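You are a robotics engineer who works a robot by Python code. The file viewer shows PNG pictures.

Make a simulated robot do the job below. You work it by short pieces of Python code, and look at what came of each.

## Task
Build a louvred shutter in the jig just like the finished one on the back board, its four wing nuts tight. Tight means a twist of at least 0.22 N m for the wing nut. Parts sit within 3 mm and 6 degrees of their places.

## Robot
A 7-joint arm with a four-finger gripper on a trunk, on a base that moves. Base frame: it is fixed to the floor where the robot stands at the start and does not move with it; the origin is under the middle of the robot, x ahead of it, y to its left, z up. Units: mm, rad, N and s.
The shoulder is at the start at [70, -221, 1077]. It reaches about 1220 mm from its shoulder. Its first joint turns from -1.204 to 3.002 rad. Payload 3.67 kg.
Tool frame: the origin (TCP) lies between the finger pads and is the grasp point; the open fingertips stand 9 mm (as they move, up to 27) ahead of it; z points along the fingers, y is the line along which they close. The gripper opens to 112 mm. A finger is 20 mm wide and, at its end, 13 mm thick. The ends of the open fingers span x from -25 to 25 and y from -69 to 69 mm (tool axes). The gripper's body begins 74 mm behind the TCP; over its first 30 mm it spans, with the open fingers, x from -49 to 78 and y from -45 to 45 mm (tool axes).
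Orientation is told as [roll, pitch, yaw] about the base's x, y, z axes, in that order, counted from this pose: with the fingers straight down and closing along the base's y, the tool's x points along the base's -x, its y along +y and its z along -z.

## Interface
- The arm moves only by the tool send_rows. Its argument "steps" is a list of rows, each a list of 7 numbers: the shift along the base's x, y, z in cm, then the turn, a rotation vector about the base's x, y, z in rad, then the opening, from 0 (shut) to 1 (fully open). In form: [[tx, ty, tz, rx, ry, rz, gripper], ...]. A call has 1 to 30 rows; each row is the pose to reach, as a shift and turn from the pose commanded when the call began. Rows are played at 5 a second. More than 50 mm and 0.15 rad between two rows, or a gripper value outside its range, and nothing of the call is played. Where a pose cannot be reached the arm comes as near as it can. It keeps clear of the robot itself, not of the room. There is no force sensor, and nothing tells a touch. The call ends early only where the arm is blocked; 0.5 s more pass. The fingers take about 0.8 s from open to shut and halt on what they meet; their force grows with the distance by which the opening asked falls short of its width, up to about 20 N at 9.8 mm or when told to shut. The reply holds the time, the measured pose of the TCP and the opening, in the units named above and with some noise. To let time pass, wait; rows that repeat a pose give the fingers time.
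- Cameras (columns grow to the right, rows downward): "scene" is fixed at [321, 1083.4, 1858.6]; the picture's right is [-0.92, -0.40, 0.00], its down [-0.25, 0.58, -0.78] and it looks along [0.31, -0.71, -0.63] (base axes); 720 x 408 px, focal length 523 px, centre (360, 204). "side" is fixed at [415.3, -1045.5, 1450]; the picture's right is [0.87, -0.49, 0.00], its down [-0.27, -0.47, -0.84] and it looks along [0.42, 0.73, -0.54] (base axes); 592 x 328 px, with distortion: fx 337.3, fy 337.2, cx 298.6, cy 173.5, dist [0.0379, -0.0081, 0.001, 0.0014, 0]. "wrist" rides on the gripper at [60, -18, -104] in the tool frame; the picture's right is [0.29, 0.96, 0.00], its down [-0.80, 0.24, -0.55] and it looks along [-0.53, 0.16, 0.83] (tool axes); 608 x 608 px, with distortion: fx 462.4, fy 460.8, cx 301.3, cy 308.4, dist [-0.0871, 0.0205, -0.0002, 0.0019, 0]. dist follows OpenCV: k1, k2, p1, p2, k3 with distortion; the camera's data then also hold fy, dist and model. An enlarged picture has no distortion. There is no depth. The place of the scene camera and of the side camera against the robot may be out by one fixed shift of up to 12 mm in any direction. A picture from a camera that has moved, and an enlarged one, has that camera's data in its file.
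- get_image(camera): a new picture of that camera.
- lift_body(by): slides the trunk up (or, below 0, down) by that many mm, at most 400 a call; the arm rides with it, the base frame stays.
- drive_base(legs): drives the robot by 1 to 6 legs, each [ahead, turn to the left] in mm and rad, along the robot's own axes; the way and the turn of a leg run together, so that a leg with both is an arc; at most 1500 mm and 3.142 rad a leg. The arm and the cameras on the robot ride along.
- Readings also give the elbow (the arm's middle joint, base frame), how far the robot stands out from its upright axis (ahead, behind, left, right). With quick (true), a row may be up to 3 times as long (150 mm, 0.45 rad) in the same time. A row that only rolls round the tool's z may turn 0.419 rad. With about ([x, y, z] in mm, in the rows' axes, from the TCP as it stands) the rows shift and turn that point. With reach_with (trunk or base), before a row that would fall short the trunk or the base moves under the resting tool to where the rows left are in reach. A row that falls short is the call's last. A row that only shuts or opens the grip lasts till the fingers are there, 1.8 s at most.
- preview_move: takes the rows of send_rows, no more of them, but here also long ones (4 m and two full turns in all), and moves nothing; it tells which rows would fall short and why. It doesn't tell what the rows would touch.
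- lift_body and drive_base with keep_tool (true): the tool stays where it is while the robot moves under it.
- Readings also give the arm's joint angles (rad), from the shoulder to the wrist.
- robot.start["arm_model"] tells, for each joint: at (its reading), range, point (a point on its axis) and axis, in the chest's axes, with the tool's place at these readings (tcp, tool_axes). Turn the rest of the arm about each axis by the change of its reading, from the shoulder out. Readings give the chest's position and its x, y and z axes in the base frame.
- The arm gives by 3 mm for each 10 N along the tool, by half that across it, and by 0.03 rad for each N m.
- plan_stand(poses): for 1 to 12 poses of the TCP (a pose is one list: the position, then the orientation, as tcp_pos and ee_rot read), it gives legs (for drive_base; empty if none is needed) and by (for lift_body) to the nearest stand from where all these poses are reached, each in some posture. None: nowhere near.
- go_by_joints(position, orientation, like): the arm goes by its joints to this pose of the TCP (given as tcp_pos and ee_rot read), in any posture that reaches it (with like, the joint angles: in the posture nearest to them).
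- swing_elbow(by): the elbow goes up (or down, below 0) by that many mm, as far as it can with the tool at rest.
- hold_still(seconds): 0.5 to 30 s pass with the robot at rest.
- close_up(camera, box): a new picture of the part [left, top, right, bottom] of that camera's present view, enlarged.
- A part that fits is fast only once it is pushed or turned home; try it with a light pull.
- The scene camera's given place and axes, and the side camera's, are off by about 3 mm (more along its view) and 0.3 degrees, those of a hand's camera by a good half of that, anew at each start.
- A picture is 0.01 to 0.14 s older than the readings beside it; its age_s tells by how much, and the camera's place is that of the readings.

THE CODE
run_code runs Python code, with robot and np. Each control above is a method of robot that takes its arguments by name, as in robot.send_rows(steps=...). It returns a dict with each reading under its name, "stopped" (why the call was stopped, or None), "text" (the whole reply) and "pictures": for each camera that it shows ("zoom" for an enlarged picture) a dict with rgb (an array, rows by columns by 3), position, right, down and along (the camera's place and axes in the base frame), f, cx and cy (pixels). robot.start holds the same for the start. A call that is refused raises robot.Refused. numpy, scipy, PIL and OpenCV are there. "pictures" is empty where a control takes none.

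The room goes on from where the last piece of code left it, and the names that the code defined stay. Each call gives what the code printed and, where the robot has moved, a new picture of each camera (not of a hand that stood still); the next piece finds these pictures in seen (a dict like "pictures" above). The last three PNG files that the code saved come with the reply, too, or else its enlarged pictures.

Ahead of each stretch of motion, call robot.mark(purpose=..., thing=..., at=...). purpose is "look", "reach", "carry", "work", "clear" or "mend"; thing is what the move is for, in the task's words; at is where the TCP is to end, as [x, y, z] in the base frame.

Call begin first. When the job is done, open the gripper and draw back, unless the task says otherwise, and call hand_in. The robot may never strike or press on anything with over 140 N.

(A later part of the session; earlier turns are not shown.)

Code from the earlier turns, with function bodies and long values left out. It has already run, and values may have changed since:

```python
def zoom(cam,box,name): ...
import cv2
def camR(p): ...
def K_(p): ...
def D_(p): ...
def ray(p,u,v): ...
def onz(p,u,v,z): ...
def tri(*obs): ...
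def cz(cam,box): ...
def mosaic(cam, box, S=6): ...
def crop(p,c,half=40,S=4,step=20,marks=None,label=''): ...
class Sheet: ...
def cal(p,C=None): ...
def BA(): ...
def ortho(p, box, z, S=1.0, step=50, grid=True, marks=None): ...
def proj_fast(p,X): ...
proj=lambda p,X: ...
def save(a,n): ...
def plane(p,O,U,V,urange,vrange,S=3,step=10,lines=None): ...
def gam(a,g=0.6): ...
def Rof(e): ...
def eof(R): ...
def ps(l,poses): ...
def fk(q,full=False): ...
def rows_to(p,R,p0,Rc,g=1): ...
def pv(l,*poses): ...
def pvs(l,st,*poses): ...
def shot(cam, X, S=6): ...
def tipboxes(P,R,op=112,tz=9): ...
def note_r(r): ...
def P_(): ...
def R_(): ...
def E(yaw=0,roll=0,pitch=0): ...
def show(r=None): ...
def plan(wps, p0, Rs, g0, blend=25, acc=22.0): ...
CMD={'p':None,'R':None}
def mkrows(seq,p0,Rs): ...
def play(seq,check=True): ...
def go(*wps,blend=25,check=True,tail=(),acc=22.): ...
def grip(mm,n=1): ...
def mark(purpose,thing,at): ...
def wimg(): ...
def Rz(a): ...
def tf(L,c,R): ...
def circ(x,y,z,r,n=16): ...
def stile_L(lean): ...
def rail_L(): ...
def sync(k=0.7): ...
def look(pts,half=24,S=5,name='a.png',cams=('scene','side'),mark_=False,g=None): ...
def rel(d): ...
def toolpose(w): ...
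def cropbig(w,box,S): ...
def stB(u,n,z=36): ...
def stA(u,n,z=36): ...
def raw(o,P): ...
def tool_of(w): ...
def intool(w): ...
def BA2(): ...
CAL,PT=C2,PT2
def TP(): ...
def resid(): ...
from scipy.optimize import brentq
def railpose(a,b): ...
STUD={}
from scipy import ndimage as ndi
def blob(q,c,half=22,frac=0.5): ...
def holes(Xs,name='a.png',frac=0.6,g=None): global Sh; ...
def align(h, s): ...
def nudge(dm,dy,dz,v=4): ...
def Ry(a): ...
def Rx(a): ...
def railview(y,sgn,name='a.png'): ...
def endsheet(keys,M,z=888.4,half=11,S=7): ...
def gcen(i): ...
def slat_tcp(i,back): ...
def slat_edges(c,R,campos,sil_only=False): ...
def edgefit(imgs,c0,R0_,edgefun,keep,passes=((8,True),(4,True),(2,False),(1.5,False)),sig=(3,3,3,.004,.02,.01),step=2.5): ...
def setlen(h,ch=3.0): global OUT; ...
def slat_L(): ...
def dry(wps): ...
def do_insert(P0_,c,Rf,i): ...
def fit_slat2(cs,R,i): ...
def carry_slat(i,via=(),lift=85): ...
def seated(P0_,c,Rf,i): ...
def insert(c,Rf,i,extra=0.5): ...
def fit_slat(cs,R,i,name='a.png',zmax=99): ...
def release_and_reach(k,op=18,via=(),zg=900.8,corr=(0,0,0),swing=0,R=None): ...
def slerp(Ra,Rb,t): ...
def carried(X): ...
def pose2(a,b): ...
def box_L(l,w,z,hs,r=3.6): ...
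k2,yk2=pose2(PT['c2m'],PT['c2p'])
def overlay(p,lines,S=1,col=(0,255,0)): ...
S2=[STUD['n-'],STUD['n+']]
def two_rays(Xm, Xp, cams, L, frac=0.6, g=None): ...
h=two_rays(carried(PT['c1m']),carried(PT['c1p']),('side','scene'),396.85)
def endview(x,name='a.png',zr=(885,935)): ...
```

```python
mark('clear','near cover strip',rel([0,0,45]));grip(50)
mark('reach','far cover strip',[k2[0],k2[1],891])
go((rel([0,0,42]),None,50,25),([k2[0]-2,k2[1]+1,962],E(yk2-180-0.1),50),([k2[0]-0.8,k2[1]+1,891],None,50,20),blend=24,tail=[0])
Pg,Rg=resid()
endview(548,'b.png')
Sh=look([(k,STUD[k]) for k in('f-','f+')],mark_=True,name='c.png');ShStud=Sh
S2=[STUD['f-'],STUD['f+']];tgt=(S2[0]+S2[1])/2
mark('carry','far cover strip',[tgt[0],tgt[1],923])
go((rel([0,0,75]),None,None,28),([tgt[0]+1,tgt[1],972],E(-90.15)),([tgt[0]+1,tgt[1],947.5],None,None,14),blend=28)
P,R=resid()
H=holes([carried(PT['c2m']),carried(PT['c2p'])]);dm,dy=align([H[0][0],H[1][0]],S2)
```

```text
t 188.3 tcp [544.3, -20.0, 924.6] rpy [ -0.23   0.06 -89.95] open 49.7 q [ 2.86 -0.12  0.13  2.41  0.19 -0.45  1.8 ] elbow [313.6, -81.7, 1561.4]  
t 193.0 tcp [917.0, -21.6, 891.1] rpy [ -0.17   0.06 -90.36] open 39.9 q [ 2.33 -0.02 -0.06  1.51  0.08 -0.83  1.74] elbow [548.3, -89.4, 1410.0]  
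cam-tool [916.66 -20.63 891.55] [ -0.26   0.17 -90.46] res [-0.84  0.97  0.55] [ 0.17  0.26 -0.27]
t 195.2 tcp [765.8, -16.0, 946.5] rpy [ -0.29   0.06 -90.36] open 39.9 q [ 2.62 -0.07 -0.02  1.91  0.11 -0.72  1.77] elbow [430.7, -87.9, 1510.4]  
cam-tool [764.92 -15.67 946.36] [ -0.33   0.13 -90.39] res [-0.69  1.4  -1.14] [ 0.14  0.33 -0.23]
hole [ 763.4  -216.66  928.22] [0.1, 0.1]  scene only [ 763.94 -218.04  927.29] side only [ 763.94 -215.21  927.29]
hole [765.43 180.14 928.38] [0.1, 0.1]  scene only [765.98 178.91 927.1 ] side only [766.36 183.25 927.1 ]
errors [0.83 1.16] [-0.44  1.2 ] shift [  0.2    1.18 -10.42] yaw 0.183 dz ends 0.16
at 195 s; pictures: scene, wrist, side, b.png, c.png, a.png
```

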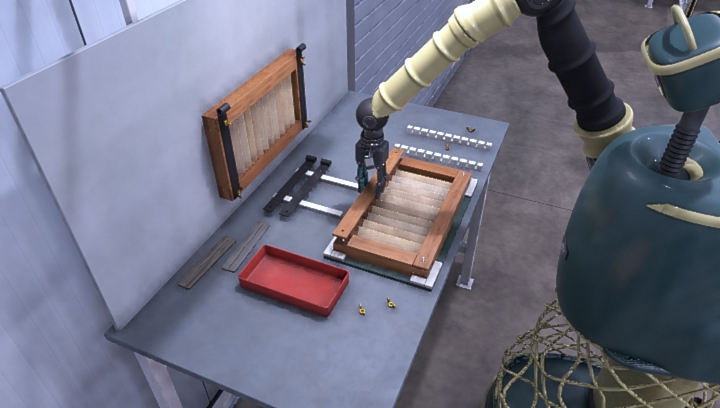

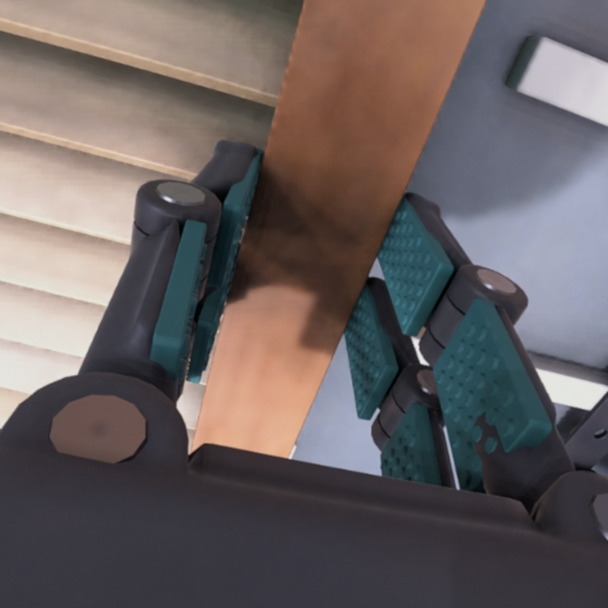

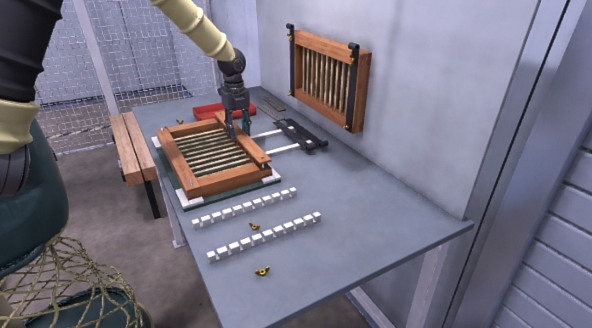

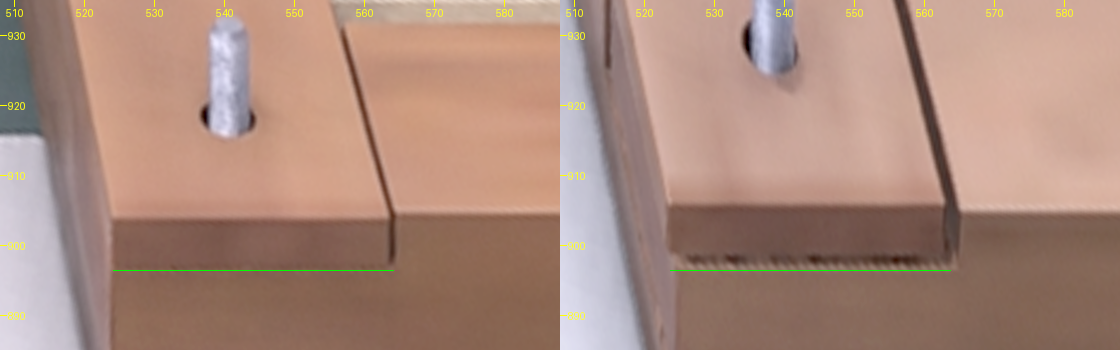

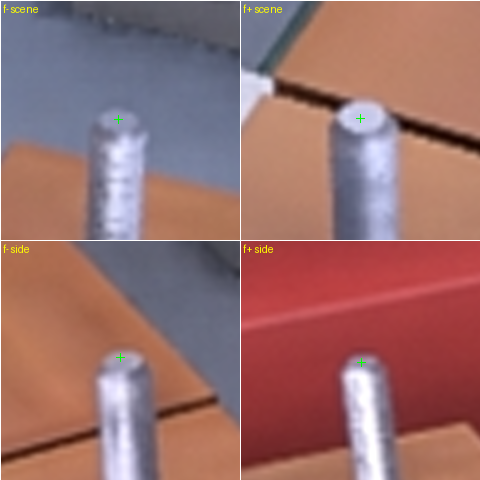

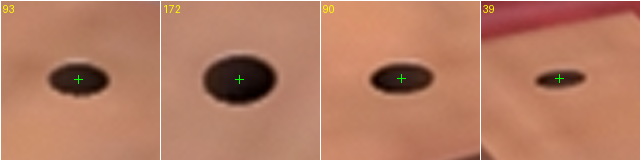

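```python
nudge([0.2,0.9],0.08,-1.0);resid()
H=holes([H[0][0]+[0.2,1,-1],H[1][0]+[0.2,1,-1]]);dm,dy=align([H[0][0],H[1][0]],S2)
err=max(np.linalg.norm((s-h[0])[:2]) for s,h in zip(S2,H))
if err<1.0:
    zt=(H[0][0][2]+H[1][0][2])/2
    go((rel([dm[0]*.3,dm[1]*.3,-5]),None,None,3),(rel([dm[0]*.5+0.3,dm[1]*.5,914.3-zt]),None,None,6),blend=1);resid()
    endview(760,'b.png')
```

```text
t 195.7 tcp [767.6, -17.1, 947.4] rpy [ -0.29   0.06 -90.36] open 39.9 q [ 2.62 -0.07 -0.02  1.9   0.11 -0.72  1.77] elbow [430.0, -85.0, 1508.3]  
cam-tool [765.78 -15.31 947.49] [ -0.28   0.12 -90.4 ] res [-0.03  0.87  0.99] [ 0.12  0.28 -0.33]
hole [ 764.76 -216.43  927.91] [0.0, 0.0]  scene only [ 765.13 -217.43  927.22] side only [ 765.18 -215.35  927.22]
hole [766.57 180.39 928.08] [0.0, 0.0]  scene only [766.94 179.69 927.38] side only [767.02 182.03 927.38]
errors [-0.53  0.94] [-1.58  0.95] shift [ -1.06   0.94 -10.12] yaw 0.152 dz ends 0.17
at 196 s; pictures: scene, wrist, side, a.png
```

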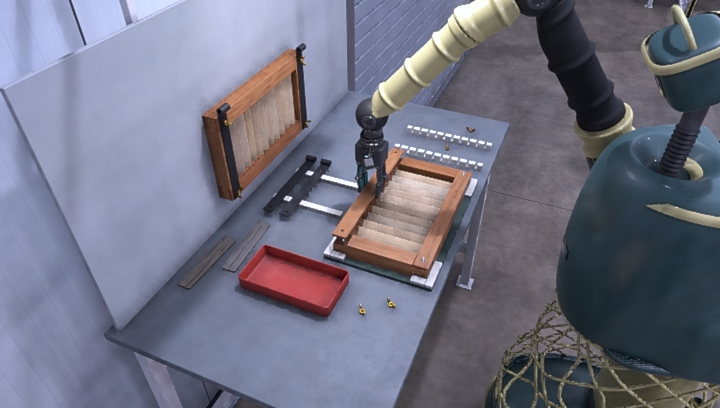

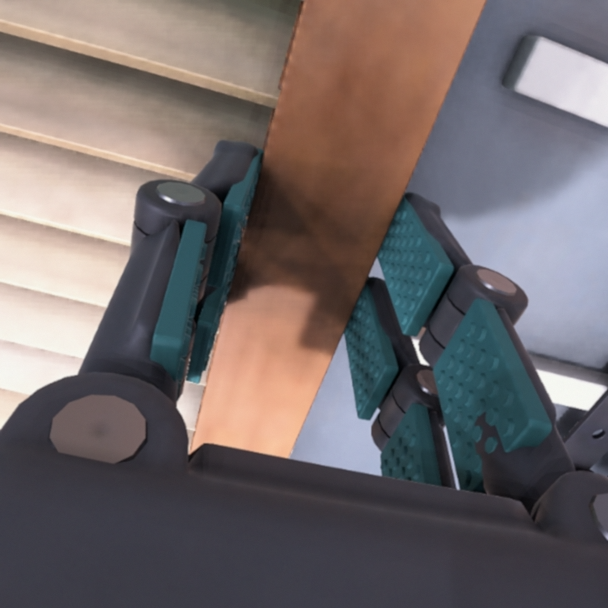

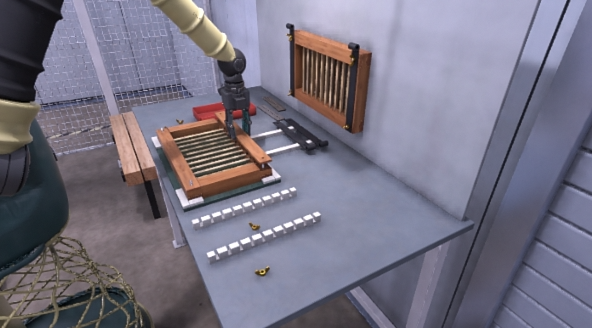

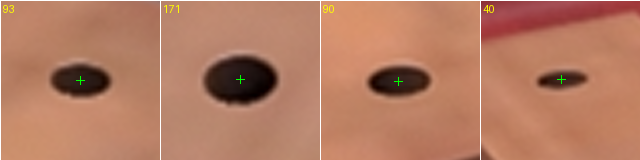

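```python
nudge([-0.8,0.8],0.08,-1.0);resid()
H=holes([H[0][0]+[-1,1,-1],H[1][0]+[-1,1,-1]]);dm,dy=align([H[0][0],H[1][0]],S2)
err=max(np.linalg.norm((s-h[0])[:2]) for s,h in zip(S2,H))
if err<1.1:
    zt=(H[0][0][2]+H[1][0][2])/2
    go((rel([dm[0]*.3,dm[1]*.3,-5]),None,None,3),(rel([dm[0]*.5+0.3,dm[1]*.5,914.3-zt]),None,None,6),blend=1);resid()
    endview(760,'b.png')
```

```text
t 196.1 tcp [764.5, -16.5, 945.7] rpy [ -0.17   0.06 -89.73] open 39.9 q [ 2.62 -0.07 -0.01  1.91  0.1  -0.71  1.76] elbow [430.3, -85.1, 1507.4]  
cam-tool [765.14 -14.46 945.83] [ -0.23   0.09 -89.76] res [0.13 0.92 0.33] [0.09 0.23 0.23]
hole [ 764.92 -215.01  926.54] [0.0, 0.0]  scene only [ 764.78 -214.52  926.91] side only [ 764.63 -215.63  926.91]
hole [763.21 181.77 926.71] [0.0, 0.0]  scene only [763.   182.14 927.08] side only [762.99 180.92 927.08]
errors [-0.69 -0.48] [ 1.78 -0.42] shift [ 0.55 -0.45 -8.75] yaw -0.357 dz ends 0.17
at 196 s; pictures: scene, wrist, side, a.png
```

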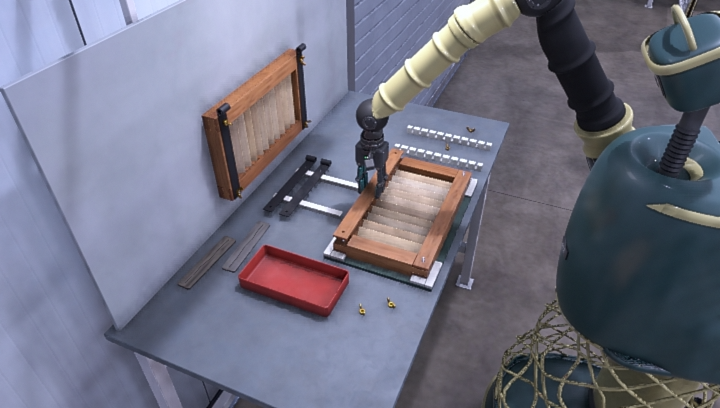

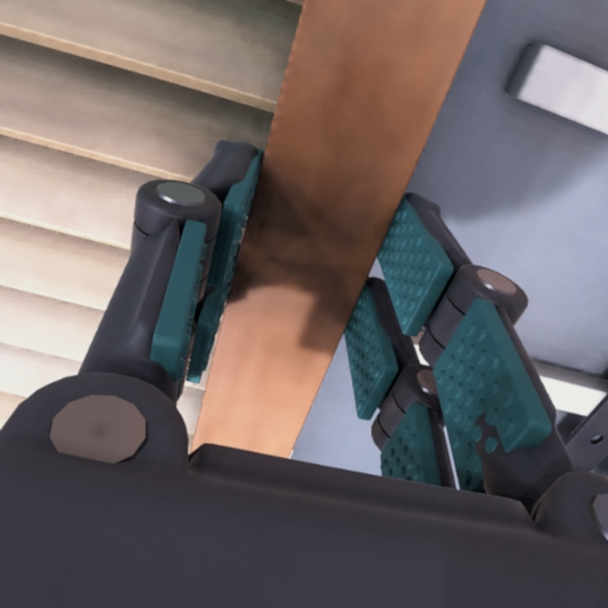

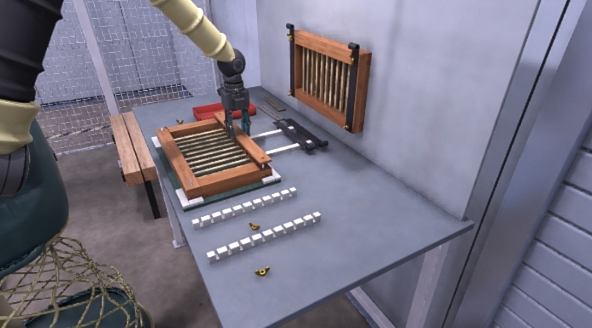

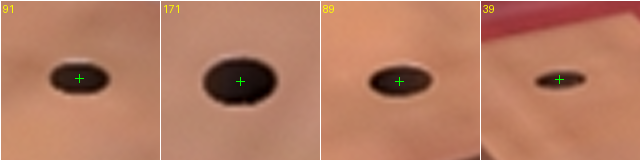

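```python
Rb=CMD['R'].copy()
play([(rel([0.15,0,0.2]),Rz(0.4)@Rb,0.),(rel([0.2,0,0.2]),Rz(0.4)@Rb,0.),(rel([0.3,-0.1,0]),Rz(0.13)@Rb,0.)],check=False);resid()
H=holes([H[0][0],H[1][0]+[1.5,0,0]]);dm,dy=align([H[0][0],H[1][0]],S2)
err=max(np.linalg.norm((s-h[0])[:2]) for s,h in zip(S2,H))
if err<1.2:
    zt=(H[0][0][2]+H[1][0][2])/2
    go((rel([0,0,-4]),None,None,3),(rel([dm[0]*.5+0.3,dm[1]*.5,914.3-zt]),None,None,6),blend=1);resid()
    endview(760,'b.png')
```

```text
cam-tool [765.36 -15.98 945.37] [ -0.29   0.04 -89.82] res [ 0.05 -0.5  -0.13] [0.04 0.29 0.04]
hole [ 765.26 -215.61  926.51] [0.1, 0.1]  scene only [ 765.3  -215.61  926.54] side only [ 765.17 -215.7   926.54]
hole [763.74 181.13 926.78] [0.1, 0.1]  scene only [763.71 181.1  926.71] side only [763.86 181.36 926.71]
errors [-1.03  0.12] [1.25 0.21] shift [ 0.11  0.16 -8.77] yaw -0.328 dz ends 0.27
at 197 s; pictures: scene, wrist, side, a.png
```

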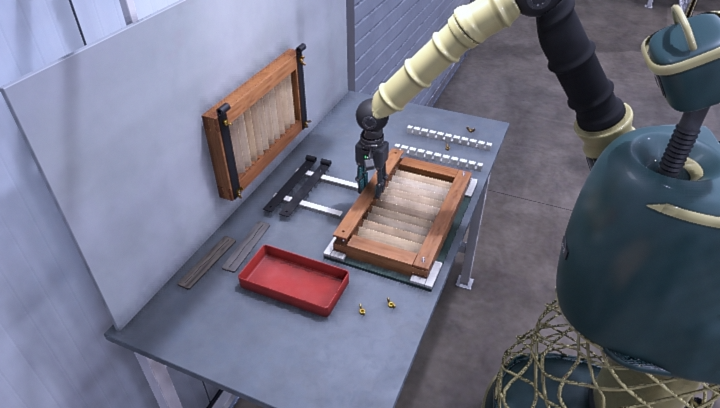

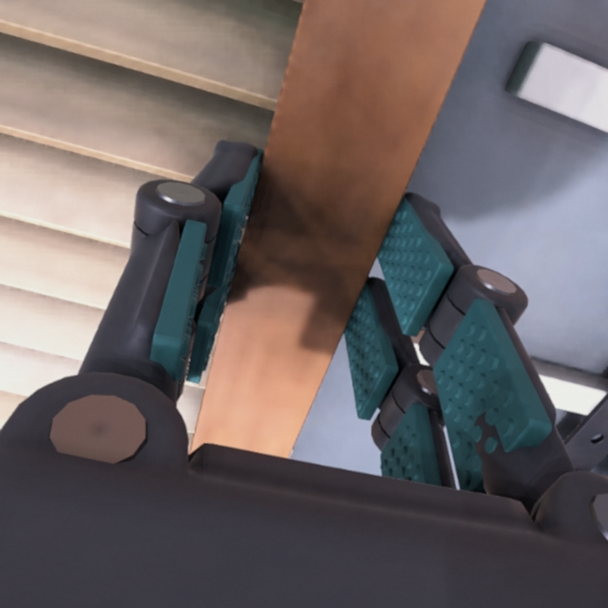

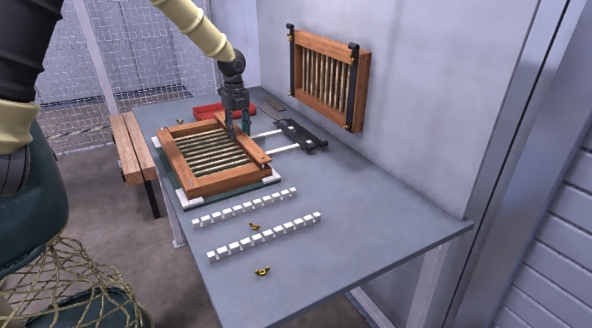

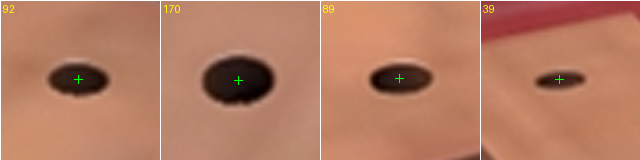

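```python
go((rel([0.05,0.1,-0.3]),Rz(-0.22)@CMD['R'],None,1),(rel([0.05,0.1,-5]),None,None,2.5),(rel([0.3,0.1,-12.3]),None,None,6),blend=0.2);resid()
endview(760,'b.png')
```

```text
t 198.3 tcp [766.3, -15.8, 933.7] rpy [ -0.4    0.11 -90.07] open 39.9 q [ 2.6  -0.07 -0.01  1.91  0.11 -0.7   1.76] elbow [442.2, -82.5, 1502.8]  
cam-tool [767.66 -14.42 930.65] [ -0.27   0.16 -90.05] res [ 2.05  0.96 -2.55] [0.16 0.27 0.03]
at 198 s; pictures: scene, wrist, side, b.png
```

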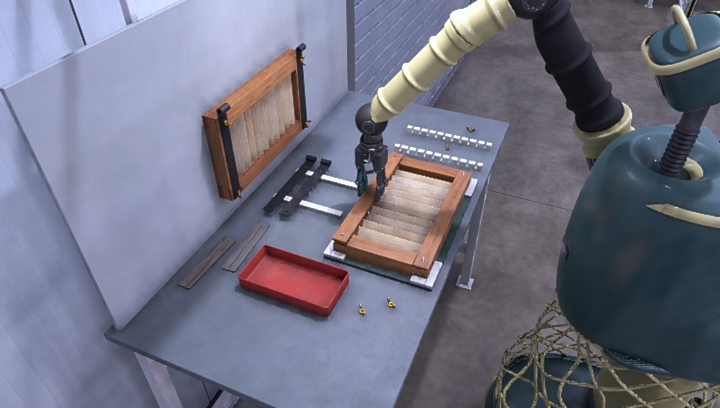

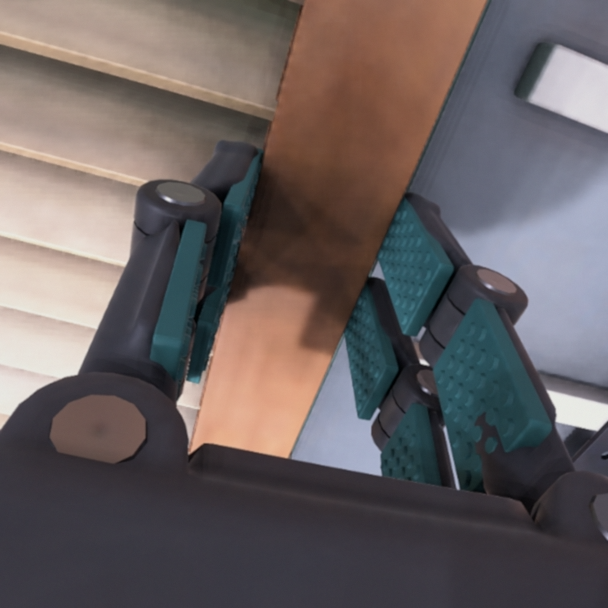

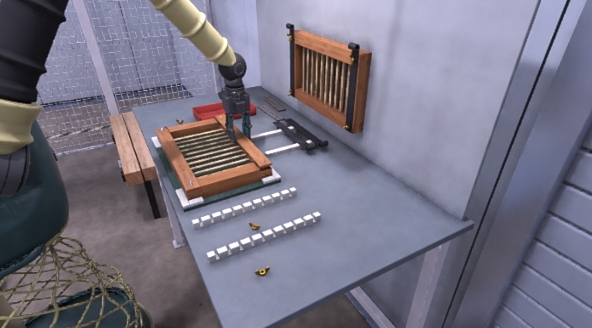

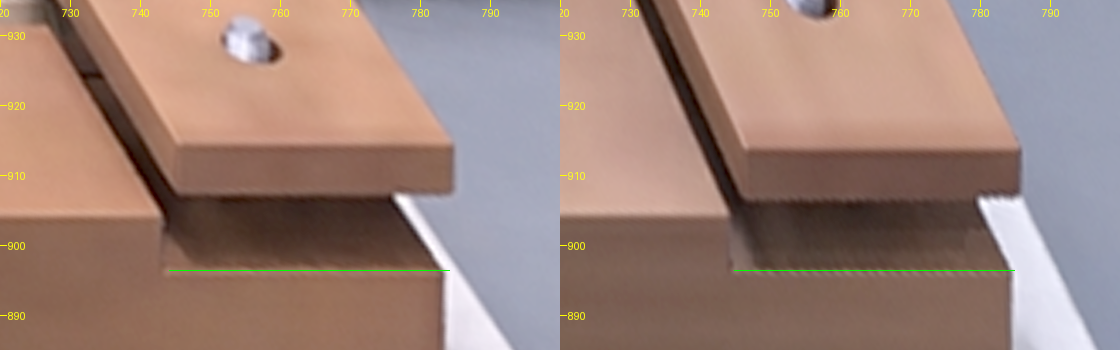

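```python
go((rel([-0.4,0,-10.3]),None,None,5));P,R=resid()
endview(760,'b.png')
a=shot('scene',P+[0,0,130],S=3);b=shot('side',P+[0,0,130],S=2.5)
ims=[]
for q in(a,b):
    v=P-q['position'];v[2]=0;v/=np.linalg.norm(v);u=np.array([v[1],-v[0],0]);u*=np.sign(u[0]);print(u)
    ims.append(gam(plane(q,P,u,[0,0,1],(-100,100),(-40,300),S=2,step=20,lines=[[(54,-40),(54,300)]]),.6))
save(np.hstack(ims),'a.png')
```

```text
t 199.3 tcp [765.3, -17.1, 924.0] rpy [ -0.34   0.   -89.84] open 39.9 q [ 2.58 -0.07 -0.01  1.91  0.11 -0.68  1.76] elbow [445.7, -84.6, 1497.6]  
cam-tool [765.87 -15.03 923.77] [ -0.31   0.03 -89.97] res [0.66 0.35 0.87] [0.03 0.31 0.11]
[ 0.93  0.38 -0.  ]
[ 0.95 -0.32  0.  ]
at 199 s; pictures: scene, wrist, side, b.png, a.png
```

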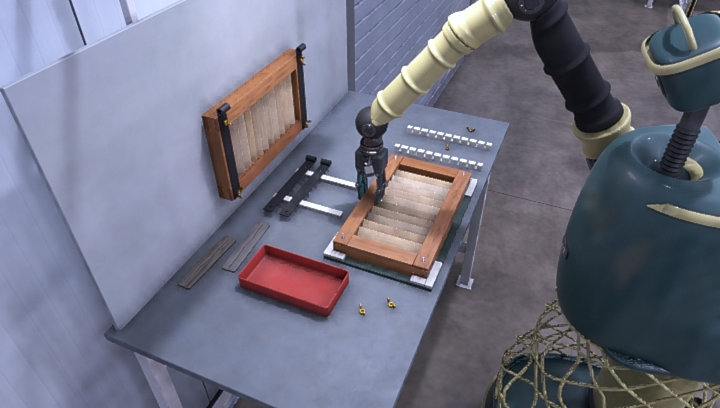

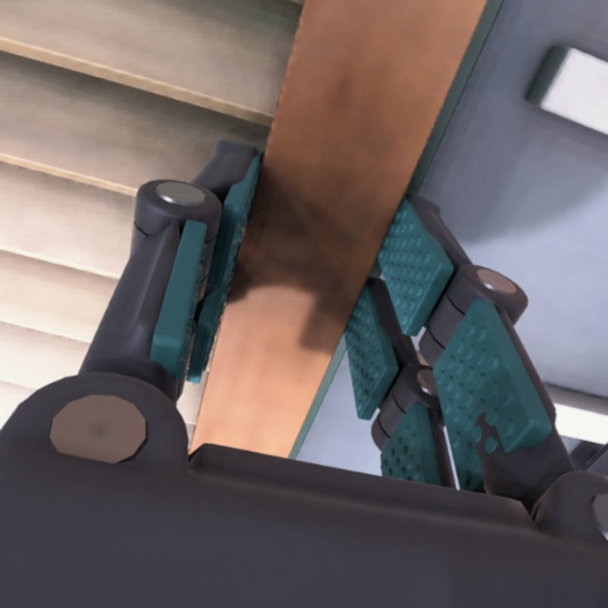

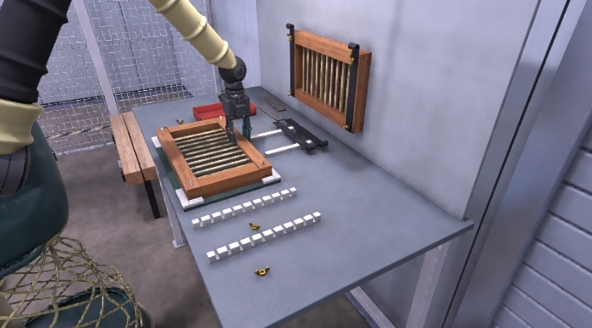

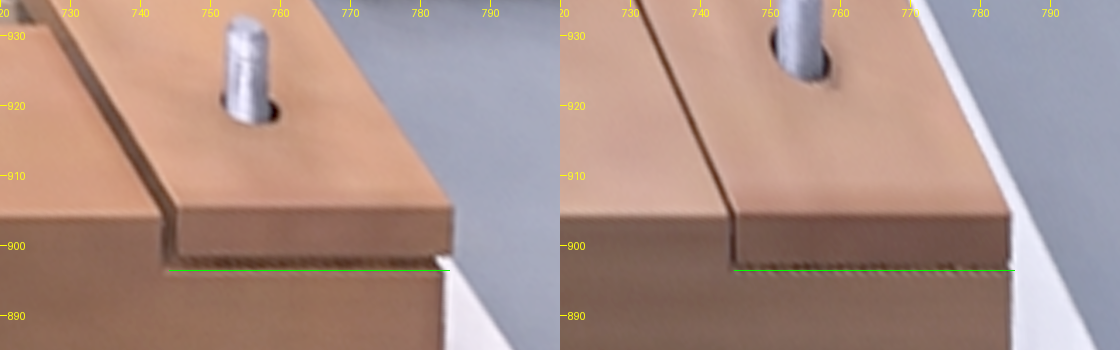

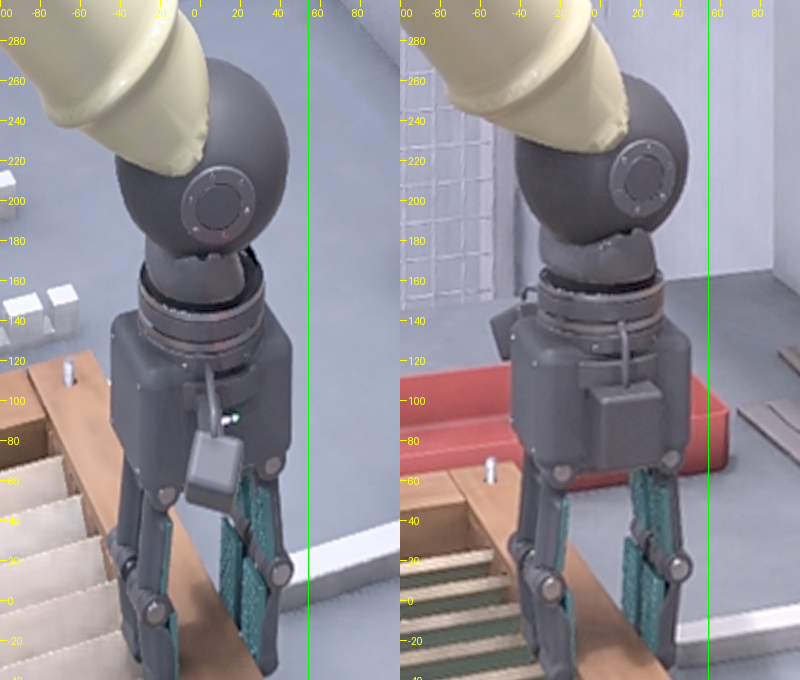

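```python
mark('clear','far cover strip',rel([0,0,40]));grip(50)
hx=978.3
mark('reach','first strap hinge',[hx,-25,890])
go((rel([0,0,40]),None,48,25),([hx-2,-24,960],E(-90.1),41),([hx-1,-24,889.6],None,41,20),blend=22,tail=[0])
Pg,Rg=resid()
endview(760,'b.png')
WH=wimg()
Sh=look([(k,STUD[k]) for k in('n-','n+','f-','f+')],mark_=True,name='c.png');ShStud=Sh
```

```text
t 199.9 tcp [765.5, -16.4, 922.3] rpy [ -0.34   0.   -89.67] open 49.4 q [ 2.58 -0.07 -0.01  1.91  0.11 -0.68  1.76] elbow [445.7, -83.8, 1494.3]  
t 203.2 tcp [975.5, -23.9, 889.6] rpy [  0.11   0.17 -89.84] open 32.0 q [ 2.24  0.   -0.08  1.32  0.08 -0.92  1.72] elbow [573.2, -89.7, 1368.9]  
cam-tool [977.84 -24.17 889.47] [  0.06   0.14 -89.77] res [ 0.54 -0.17 -0.13] [ 0.14 -0.06  0.33]
at 203 s; pictures: scene, wrist, side, b.png, c.png
```

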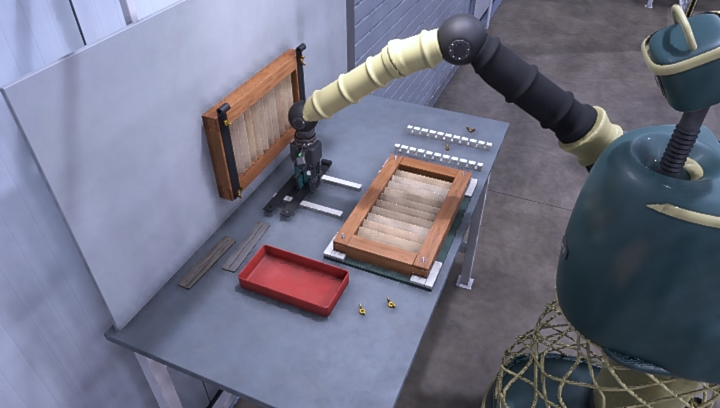

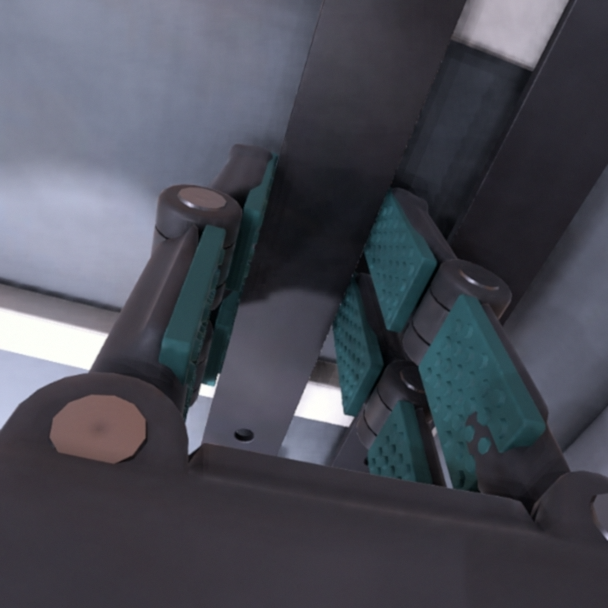

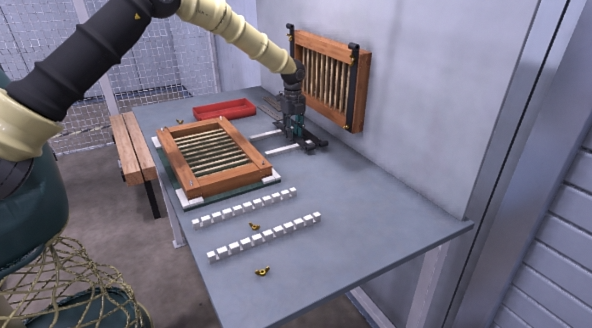

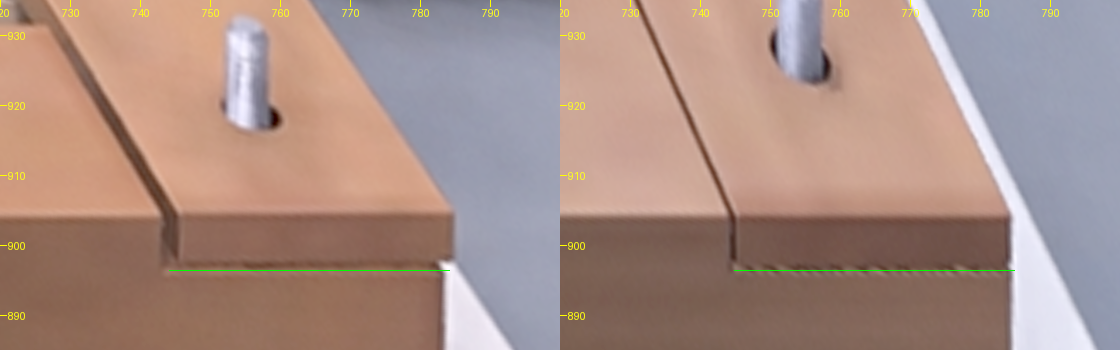

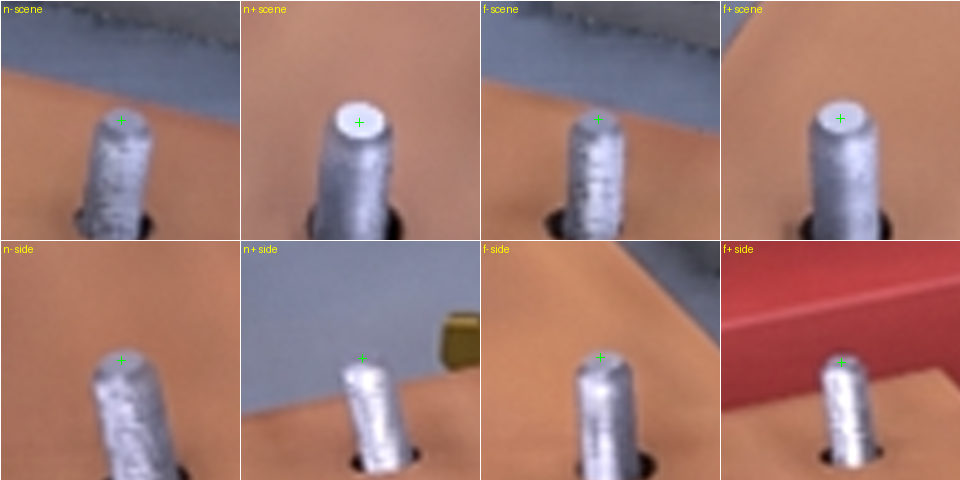

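```python
S2=[STUD['n+'],STUD['f+']];tgt=(S2[0]+S2[1])/2+[24.6+1,0,0]
mark('carry','first strap hinge',[tgt[0],tgt[1],930])
go((rel([0,0,70]),None,None,25),([880,20,975],E(-75)),([tgt[0],tgt[1],978],E(0.1)),([tgt[0],tgt[1],950],None,None,14),blend=30)
P,R=resid()
hn,hf=carried(PT['h1p']),carried(PT['h1m']);print(hn,hf)
H=holes([hn,hf],frac=0.55,g=0.5);dm,dy=align([H[0][0],H[1][0]],S2)
```

```text
t 207.4 tcp [679.9, 180.8, 949.1] rpy [-0.11  0.34  0.11] open 32.0 q [ 2.57 -0.03  0.46  1.88 -0.32 -0.76  0.89] elbow [449.3, -84.5, 1495.1]  
cam-tool [680.23 179.78 949.8 ] [-0.18  0.24  0.1 ] res [ 0.22 -1.45 -0.2 ] [-0.18  0.24  0.  ]
[545.31 180.58 928.99] [765.89 179.87 928.6 ]
hole [545.39 180.79 929.33] [0.2, 0.2]  scene only [545.63 180.42 928.99] side only [545.32 181.52 928.99]
hole [765.66 180.92 928.79] [0.3, 0.3]  scene only [766.1  180.57 928.6 ] side only [765.41 181.03 928.6 ]
errors [-1.56  0.33] [-0.67  0.43] shift [ -1.11   0.38 -11.25] yaw 0.024 dz ends -0.54
at 207 s; pictures: scene, wrist, side, a.png
```

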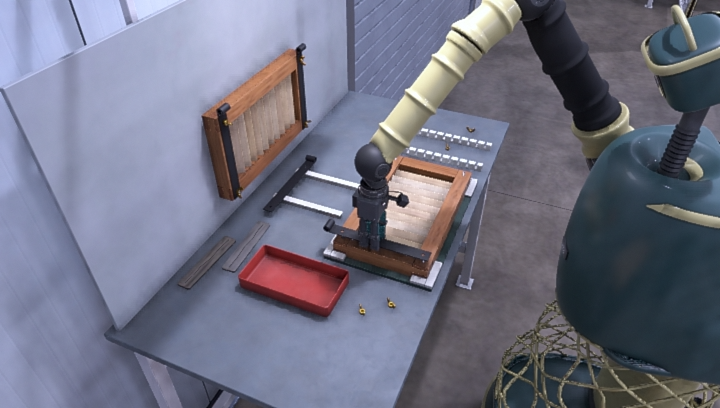

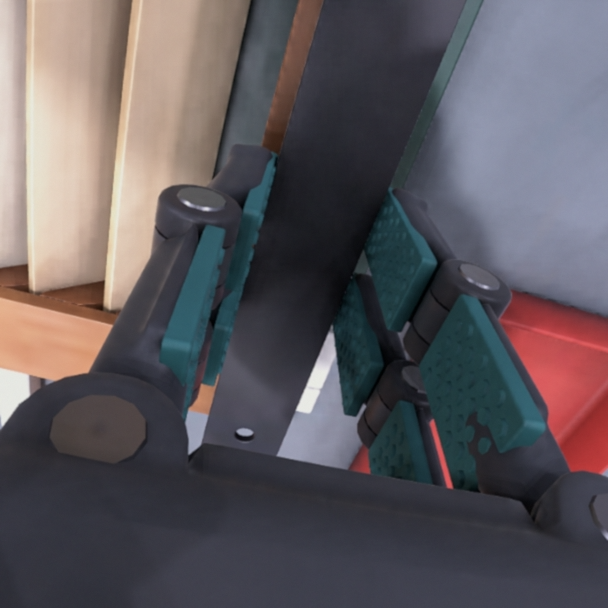

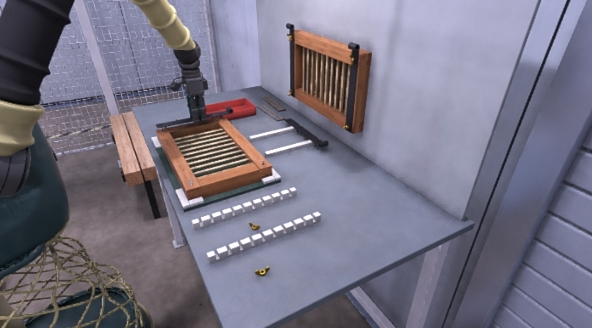

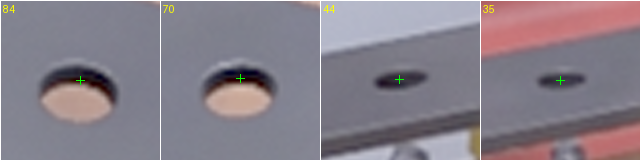

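```python
def blob(q,c,half=22,frac=0.5,seethru=None):
    u0,v0=int(round(c[0]))-half,int(round(c[1]))-half
    im=cv2.resize(q['rgb'][v0:v0+2*half+1,u0:u0+2*half+1].astype(np.float32),None,fx=4,fy=4,interpolation=cv2.INTER_CUBIC)
    im=cv2.GaussianBlur(im,(0,0),1.5);g=im.mean(2)
    n=g.shape[0];yy,xx=np.mgrid[:n,:n];rr=np.hypot(xx-n/2,yy-n/2)
    gm=np.where(rr<half*2.6,g,1e9);iy,ix=np.unravel_index(np.argmin(gm),g.shape)
    bg=np.median(g[rr<half*3.6]);th=g[iy,ix]+(bg-g[iy,ix])*frac
    m0=g<th
    if q['cam']=='scene' and bg<90:
        m0=ndi.binary_closing(m0|((im[...,0]-im[...,2]>12)&(rr<half*3)),np.ones((9,9)))
    lab,_=ndi.label(m0);m=ndi.binary_fill_holes(lab==lab[iy,ix])
    return u0+(xx[m].mean()+.5)/4-.5,v0+(yy[m].mean()+.5)/4-.5,m.sum()/16
print(tri(Sh(79,93),Sh(399,79)),tri(Sh(239,89),Sh(560,80)))
H=holes([hn,hf],frac=0.55,g=0.5);dm,dy=align([H[0][0],H[1][0]],S2)
```

```text
(array([545.33, 182.14, 928.86]), [0.1, 0.1]) (array([765.59, 181.88, 928.34]), [0.0, 0.0])
hole [545.37 182.15 928.72] [0.0, 0.0]  scene only [545.28 182.42 928.99] side only [545.32 181.51 928.99]
hole [765.62 182.06 928.13] [0.1, 0.1]  scene only [765.32 182.55 928.6 ] side only [765.38 181.01 928.6 ]
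errors [-1.53 -1.03] [-0.63 -0.72] shift [ -1.08  -0.87 -10.61] yaw 0.081 dz ends -0.59
at 207 s; pictures: a.png
```

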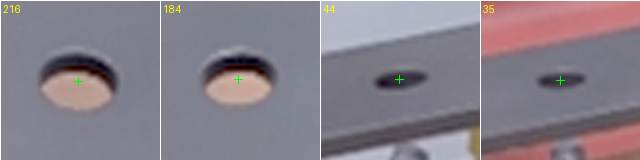

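```python
nudge([-0.9,-0.6],0,-5);resid()
H=holes([H[0][0]+[-1,-.8,-5],H[1][0]+[-1,-.8,-5]],frac=0.55,g=0.5);dm,dy=align([H[0][0],H[1][0]],S2)
err=max(np.linalg.norm((s-h[0])[:2]) for s,h in zip(S2,H))
def hingeview(y,name='b.png'):
    cam='scene' if y>0 else 'side'
    a=shot(cam,[560,y,910]);b=shot(cam,[775,y,910]);ims=[]
    for q,xr in((a,(515,595)),(b,(735,825))):
        ims.append(gam(plane(q,[0,y+16*np.sign(y),0],[1,0,0],[0,0,1],xr,(890,945),S=6,lines=[[(xr[0],908.4),(xr[1],908.4)]]),.55))
    save(np.hstack(ims),name)
if err<1.1:
    zt=(H[0][0][2]+H[1][0][2])/2
    go((rel([dm[0]*.3,dm[1]*.3,-4]),None,None,3),(rel([dm[0]*.5,dm[1]*.5,910.3-zt]),None,None,6),blend=1);resid()
    hingeview(181.2)
```

```text
t 208.3 tcp [678.0, 179.4, 945.0] rpy [-0.11  0.23  0.11] open 32.0 q [ 2.57 -0.03  0.45  1.89 -0.32 -0.75  0.89] elbow [447.9, -89.0, 1495.6]  
cam-tool [678.44 178.76 944.79] [-0.01  0.3   0.08] res [-0.67 -1.87 -0.21] [-0.01  0.3  -0.02]
hole [544.34 180.59 923.94] [0.0, 0.0]  scene only [544.36 180.38 923.72] side only [544.42 181.12 923.72]
hole [764.65 180.54 923.52] [0.1, 0.1]  scene only [764.73 180.21 923.13] side only [765.02 181.55 923.13]
errors [-0.5   0.53] [0.34 0.81] shift [-0.08  0.67 -5.92] yaw 0.071 dz ends -0.42
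t 209.3 tcp [679.4, 180.7, 932.7] rpy [-0.11  0.11  0.17] open 32.0 q [ 2.55 -0.04  0.45  1.89 -0.32 -0.73  0.89] elbow [453.9, -79.4, 1490.3]  
cam-tool [678.93 180.5  932.45] [-0.04  0.14  0.07] res [-0.15 -0.46  0.87] [-0.04  0.14 -0.03]
at 209 s; pictures: scene, wrist, side, a.png, b.png
```

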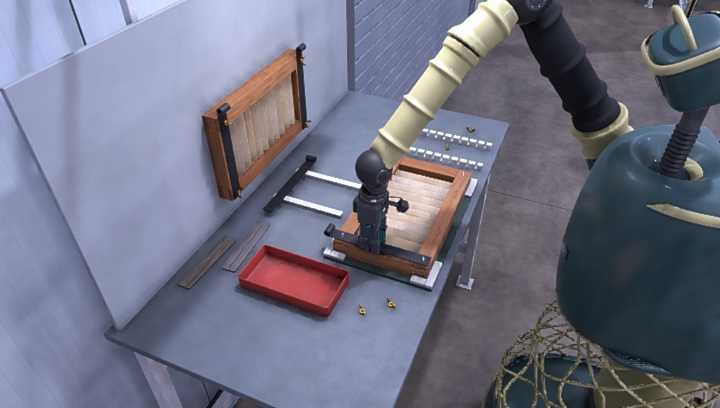

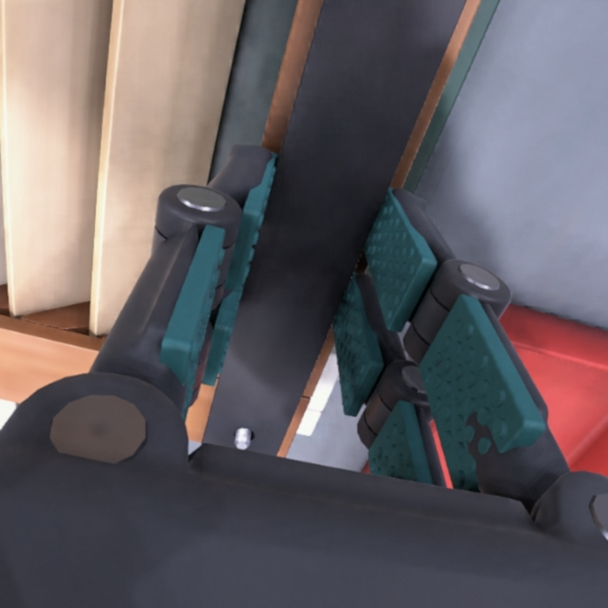

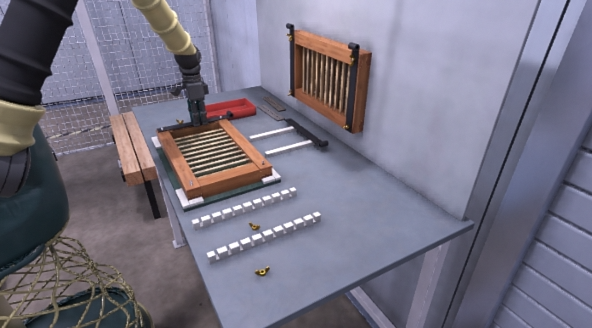

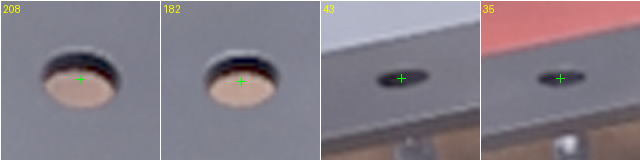

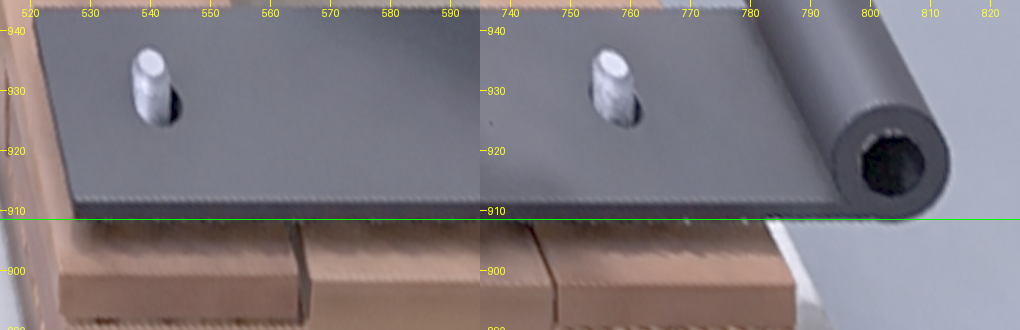

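```python
go((rel([0,0,-1.2]),None,None,2),tail=[42])
mark('clear','first strap hinge',rel([0,0,35]))
hx=1032.3;PT['h2m']=np.array([1032.2,-110.0,868.43])
mark('reach','second strap hinge',[hx,-24,890])
go((rel([0,0,45]),None,42,25),([930,0,965],E(-90.1),41),([hx-3,-24,935],None,41),([hx-1,-24,889.8],None,41,18),blend=25,tail=[0])
Pg,Rg=resid()
hingeview(181.2,'b.png')
S2=[STUD['n-'],STUD['f-']];tgt=(S2[0]+S2[1])/2+[24.6,0,0]
mark('carry','second strap hinge',[tgt[0],tgt[1],930])
go((rel([-3,0,35]),None,None,20),([930,-50,970],E(-88)),([tgt[0],tgt[1],978],E(0.1)),([tgt[0],tgt[1],949],None,None,14),blend=28)
P,R=resid()
hn,hf=carried(PT['h2p']),carried(PT['h2m']);print(hn,hf)
H=holes([hn,hf],frac=0.55,g=0.5);dm,dy=align([H[0][0],H[1][0]],S2)
```

```text
t 210.0 tcp [678.9, 180.5, 931.0] rpy [0.11 0.   0.23] open 43.1 q [ 2.55 -0.04  0.45  1.89 -0.32 -0.72  0.89] elbow [457.5, -79.7, 1488.2]  
t 215.2 tcp [1032.4, -24.6, 889.4] rpy [ -0.34   0.34 -90.18] open 32.1 q [ 2.13  0.02 -0.08  1.09  0.07 -1.05  1.72] elbow [606.2, -94.2, 1326.2]  
cam-tool [1032.66  -23.37  890.07] [ -0.33   0.22 -90.25] res [1.36 0.63 0.27] [ 0.22  0.33 -0.15]
t 219.7 tcp [679.0, -216.9, 949.3] rpy [-0.34  0.34  0.17] open 32.1 q [ 2.85  0.44 -0.08  2.17 -0.63 -0.72  0.54] elbow [380.6, -370.6, 1515.9]  
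cam-tool [ 679.53 -216.78  950.25] [-0.29  0.25  0.05] res [ 0.74 -1.19  1.25] [-0.29  0.25 -0.05]
[ 545.63 -217.71  928.68] [ 766.15 -216.78  928.57]
hole [ 544.15 -216.79  928.24] [0.1, 0.1]  scene only [ 543.95 -216.14  928.68] side only [ 544.14 -217.46  928.68]
hole [ 764.25 -216.86  927.69] [0.1, 0.1]  scene only [ 763.97 -215.71  928.57] side only [ 763.51 -218.38  928.57]
errors [0.01 1.11] [-0.02  1.37] shift [ -0.01   1.24 -10.05] yaw 0.068 dz ends -0.56
at 220 s; pictures: scene, wrist, side, b.png, a.png
```

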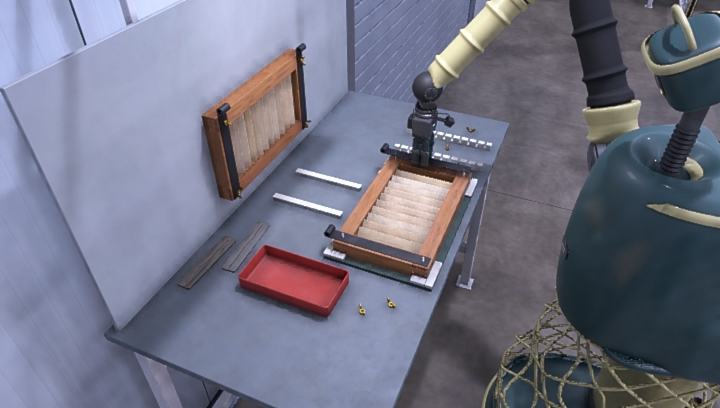

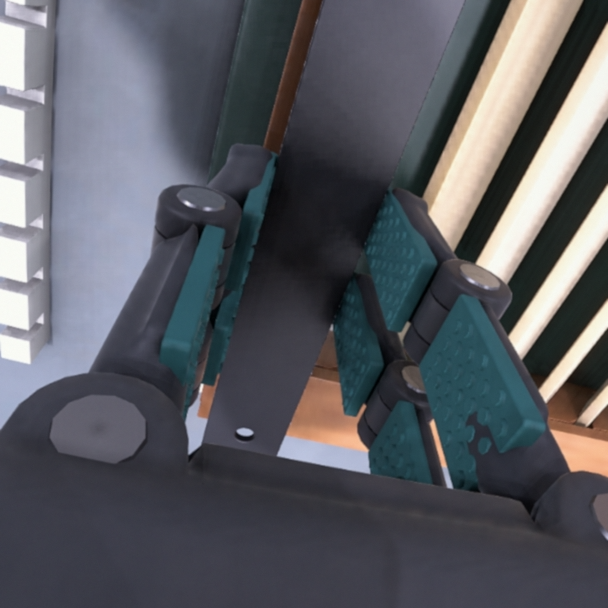

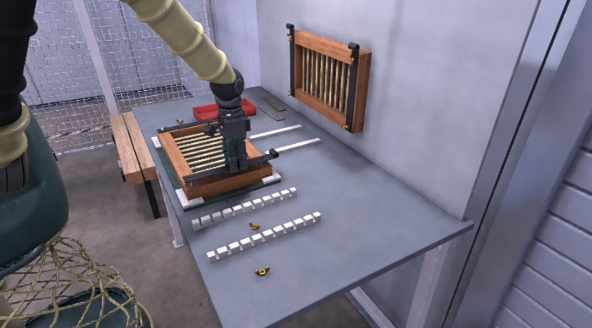

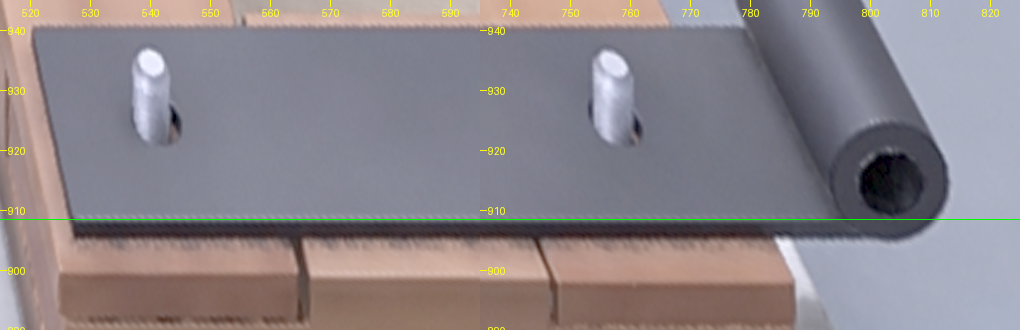

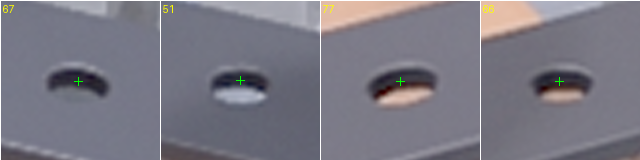

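```python
h=[tri(Sh(78,85),Sh(402,87))[0],tri(Sh(240,87),Sh(562,86))[0]];dm,dy=align(h,S2)
nudge([dm[0]*.8,dm[1]*.8],0,-4);resid()
h=[x+[dm[0],dm[1],-4] for x in h]
Sh=look([('n',h[0]),('f',h[1])],half=20,S=5,g=0.5,mark_=True)
```

```text
errors [-0.01  1.29] [-0.19  1.23] shift [-0.1   1.26 -9.25] yaw -0.017 dz ends -0.72
t 220.3 tcp [678.5, -216.5, 944.9] rpy [-0.29  0.34  0.06] open 32.1 q [ 2.84  0.44 -0.08  2.18 -0.64 -0.71  0.54] elbow [381.6, -364.8, 1513.7]  
cam-tool [ 677.41 -217.68  943.84] [-0.28  0.36  0.12] res [-1.31 -3.1  -1.16] [-0.28  0.36  0.02]
at 220 s; pictures: scene, wrist, side, a.png
```

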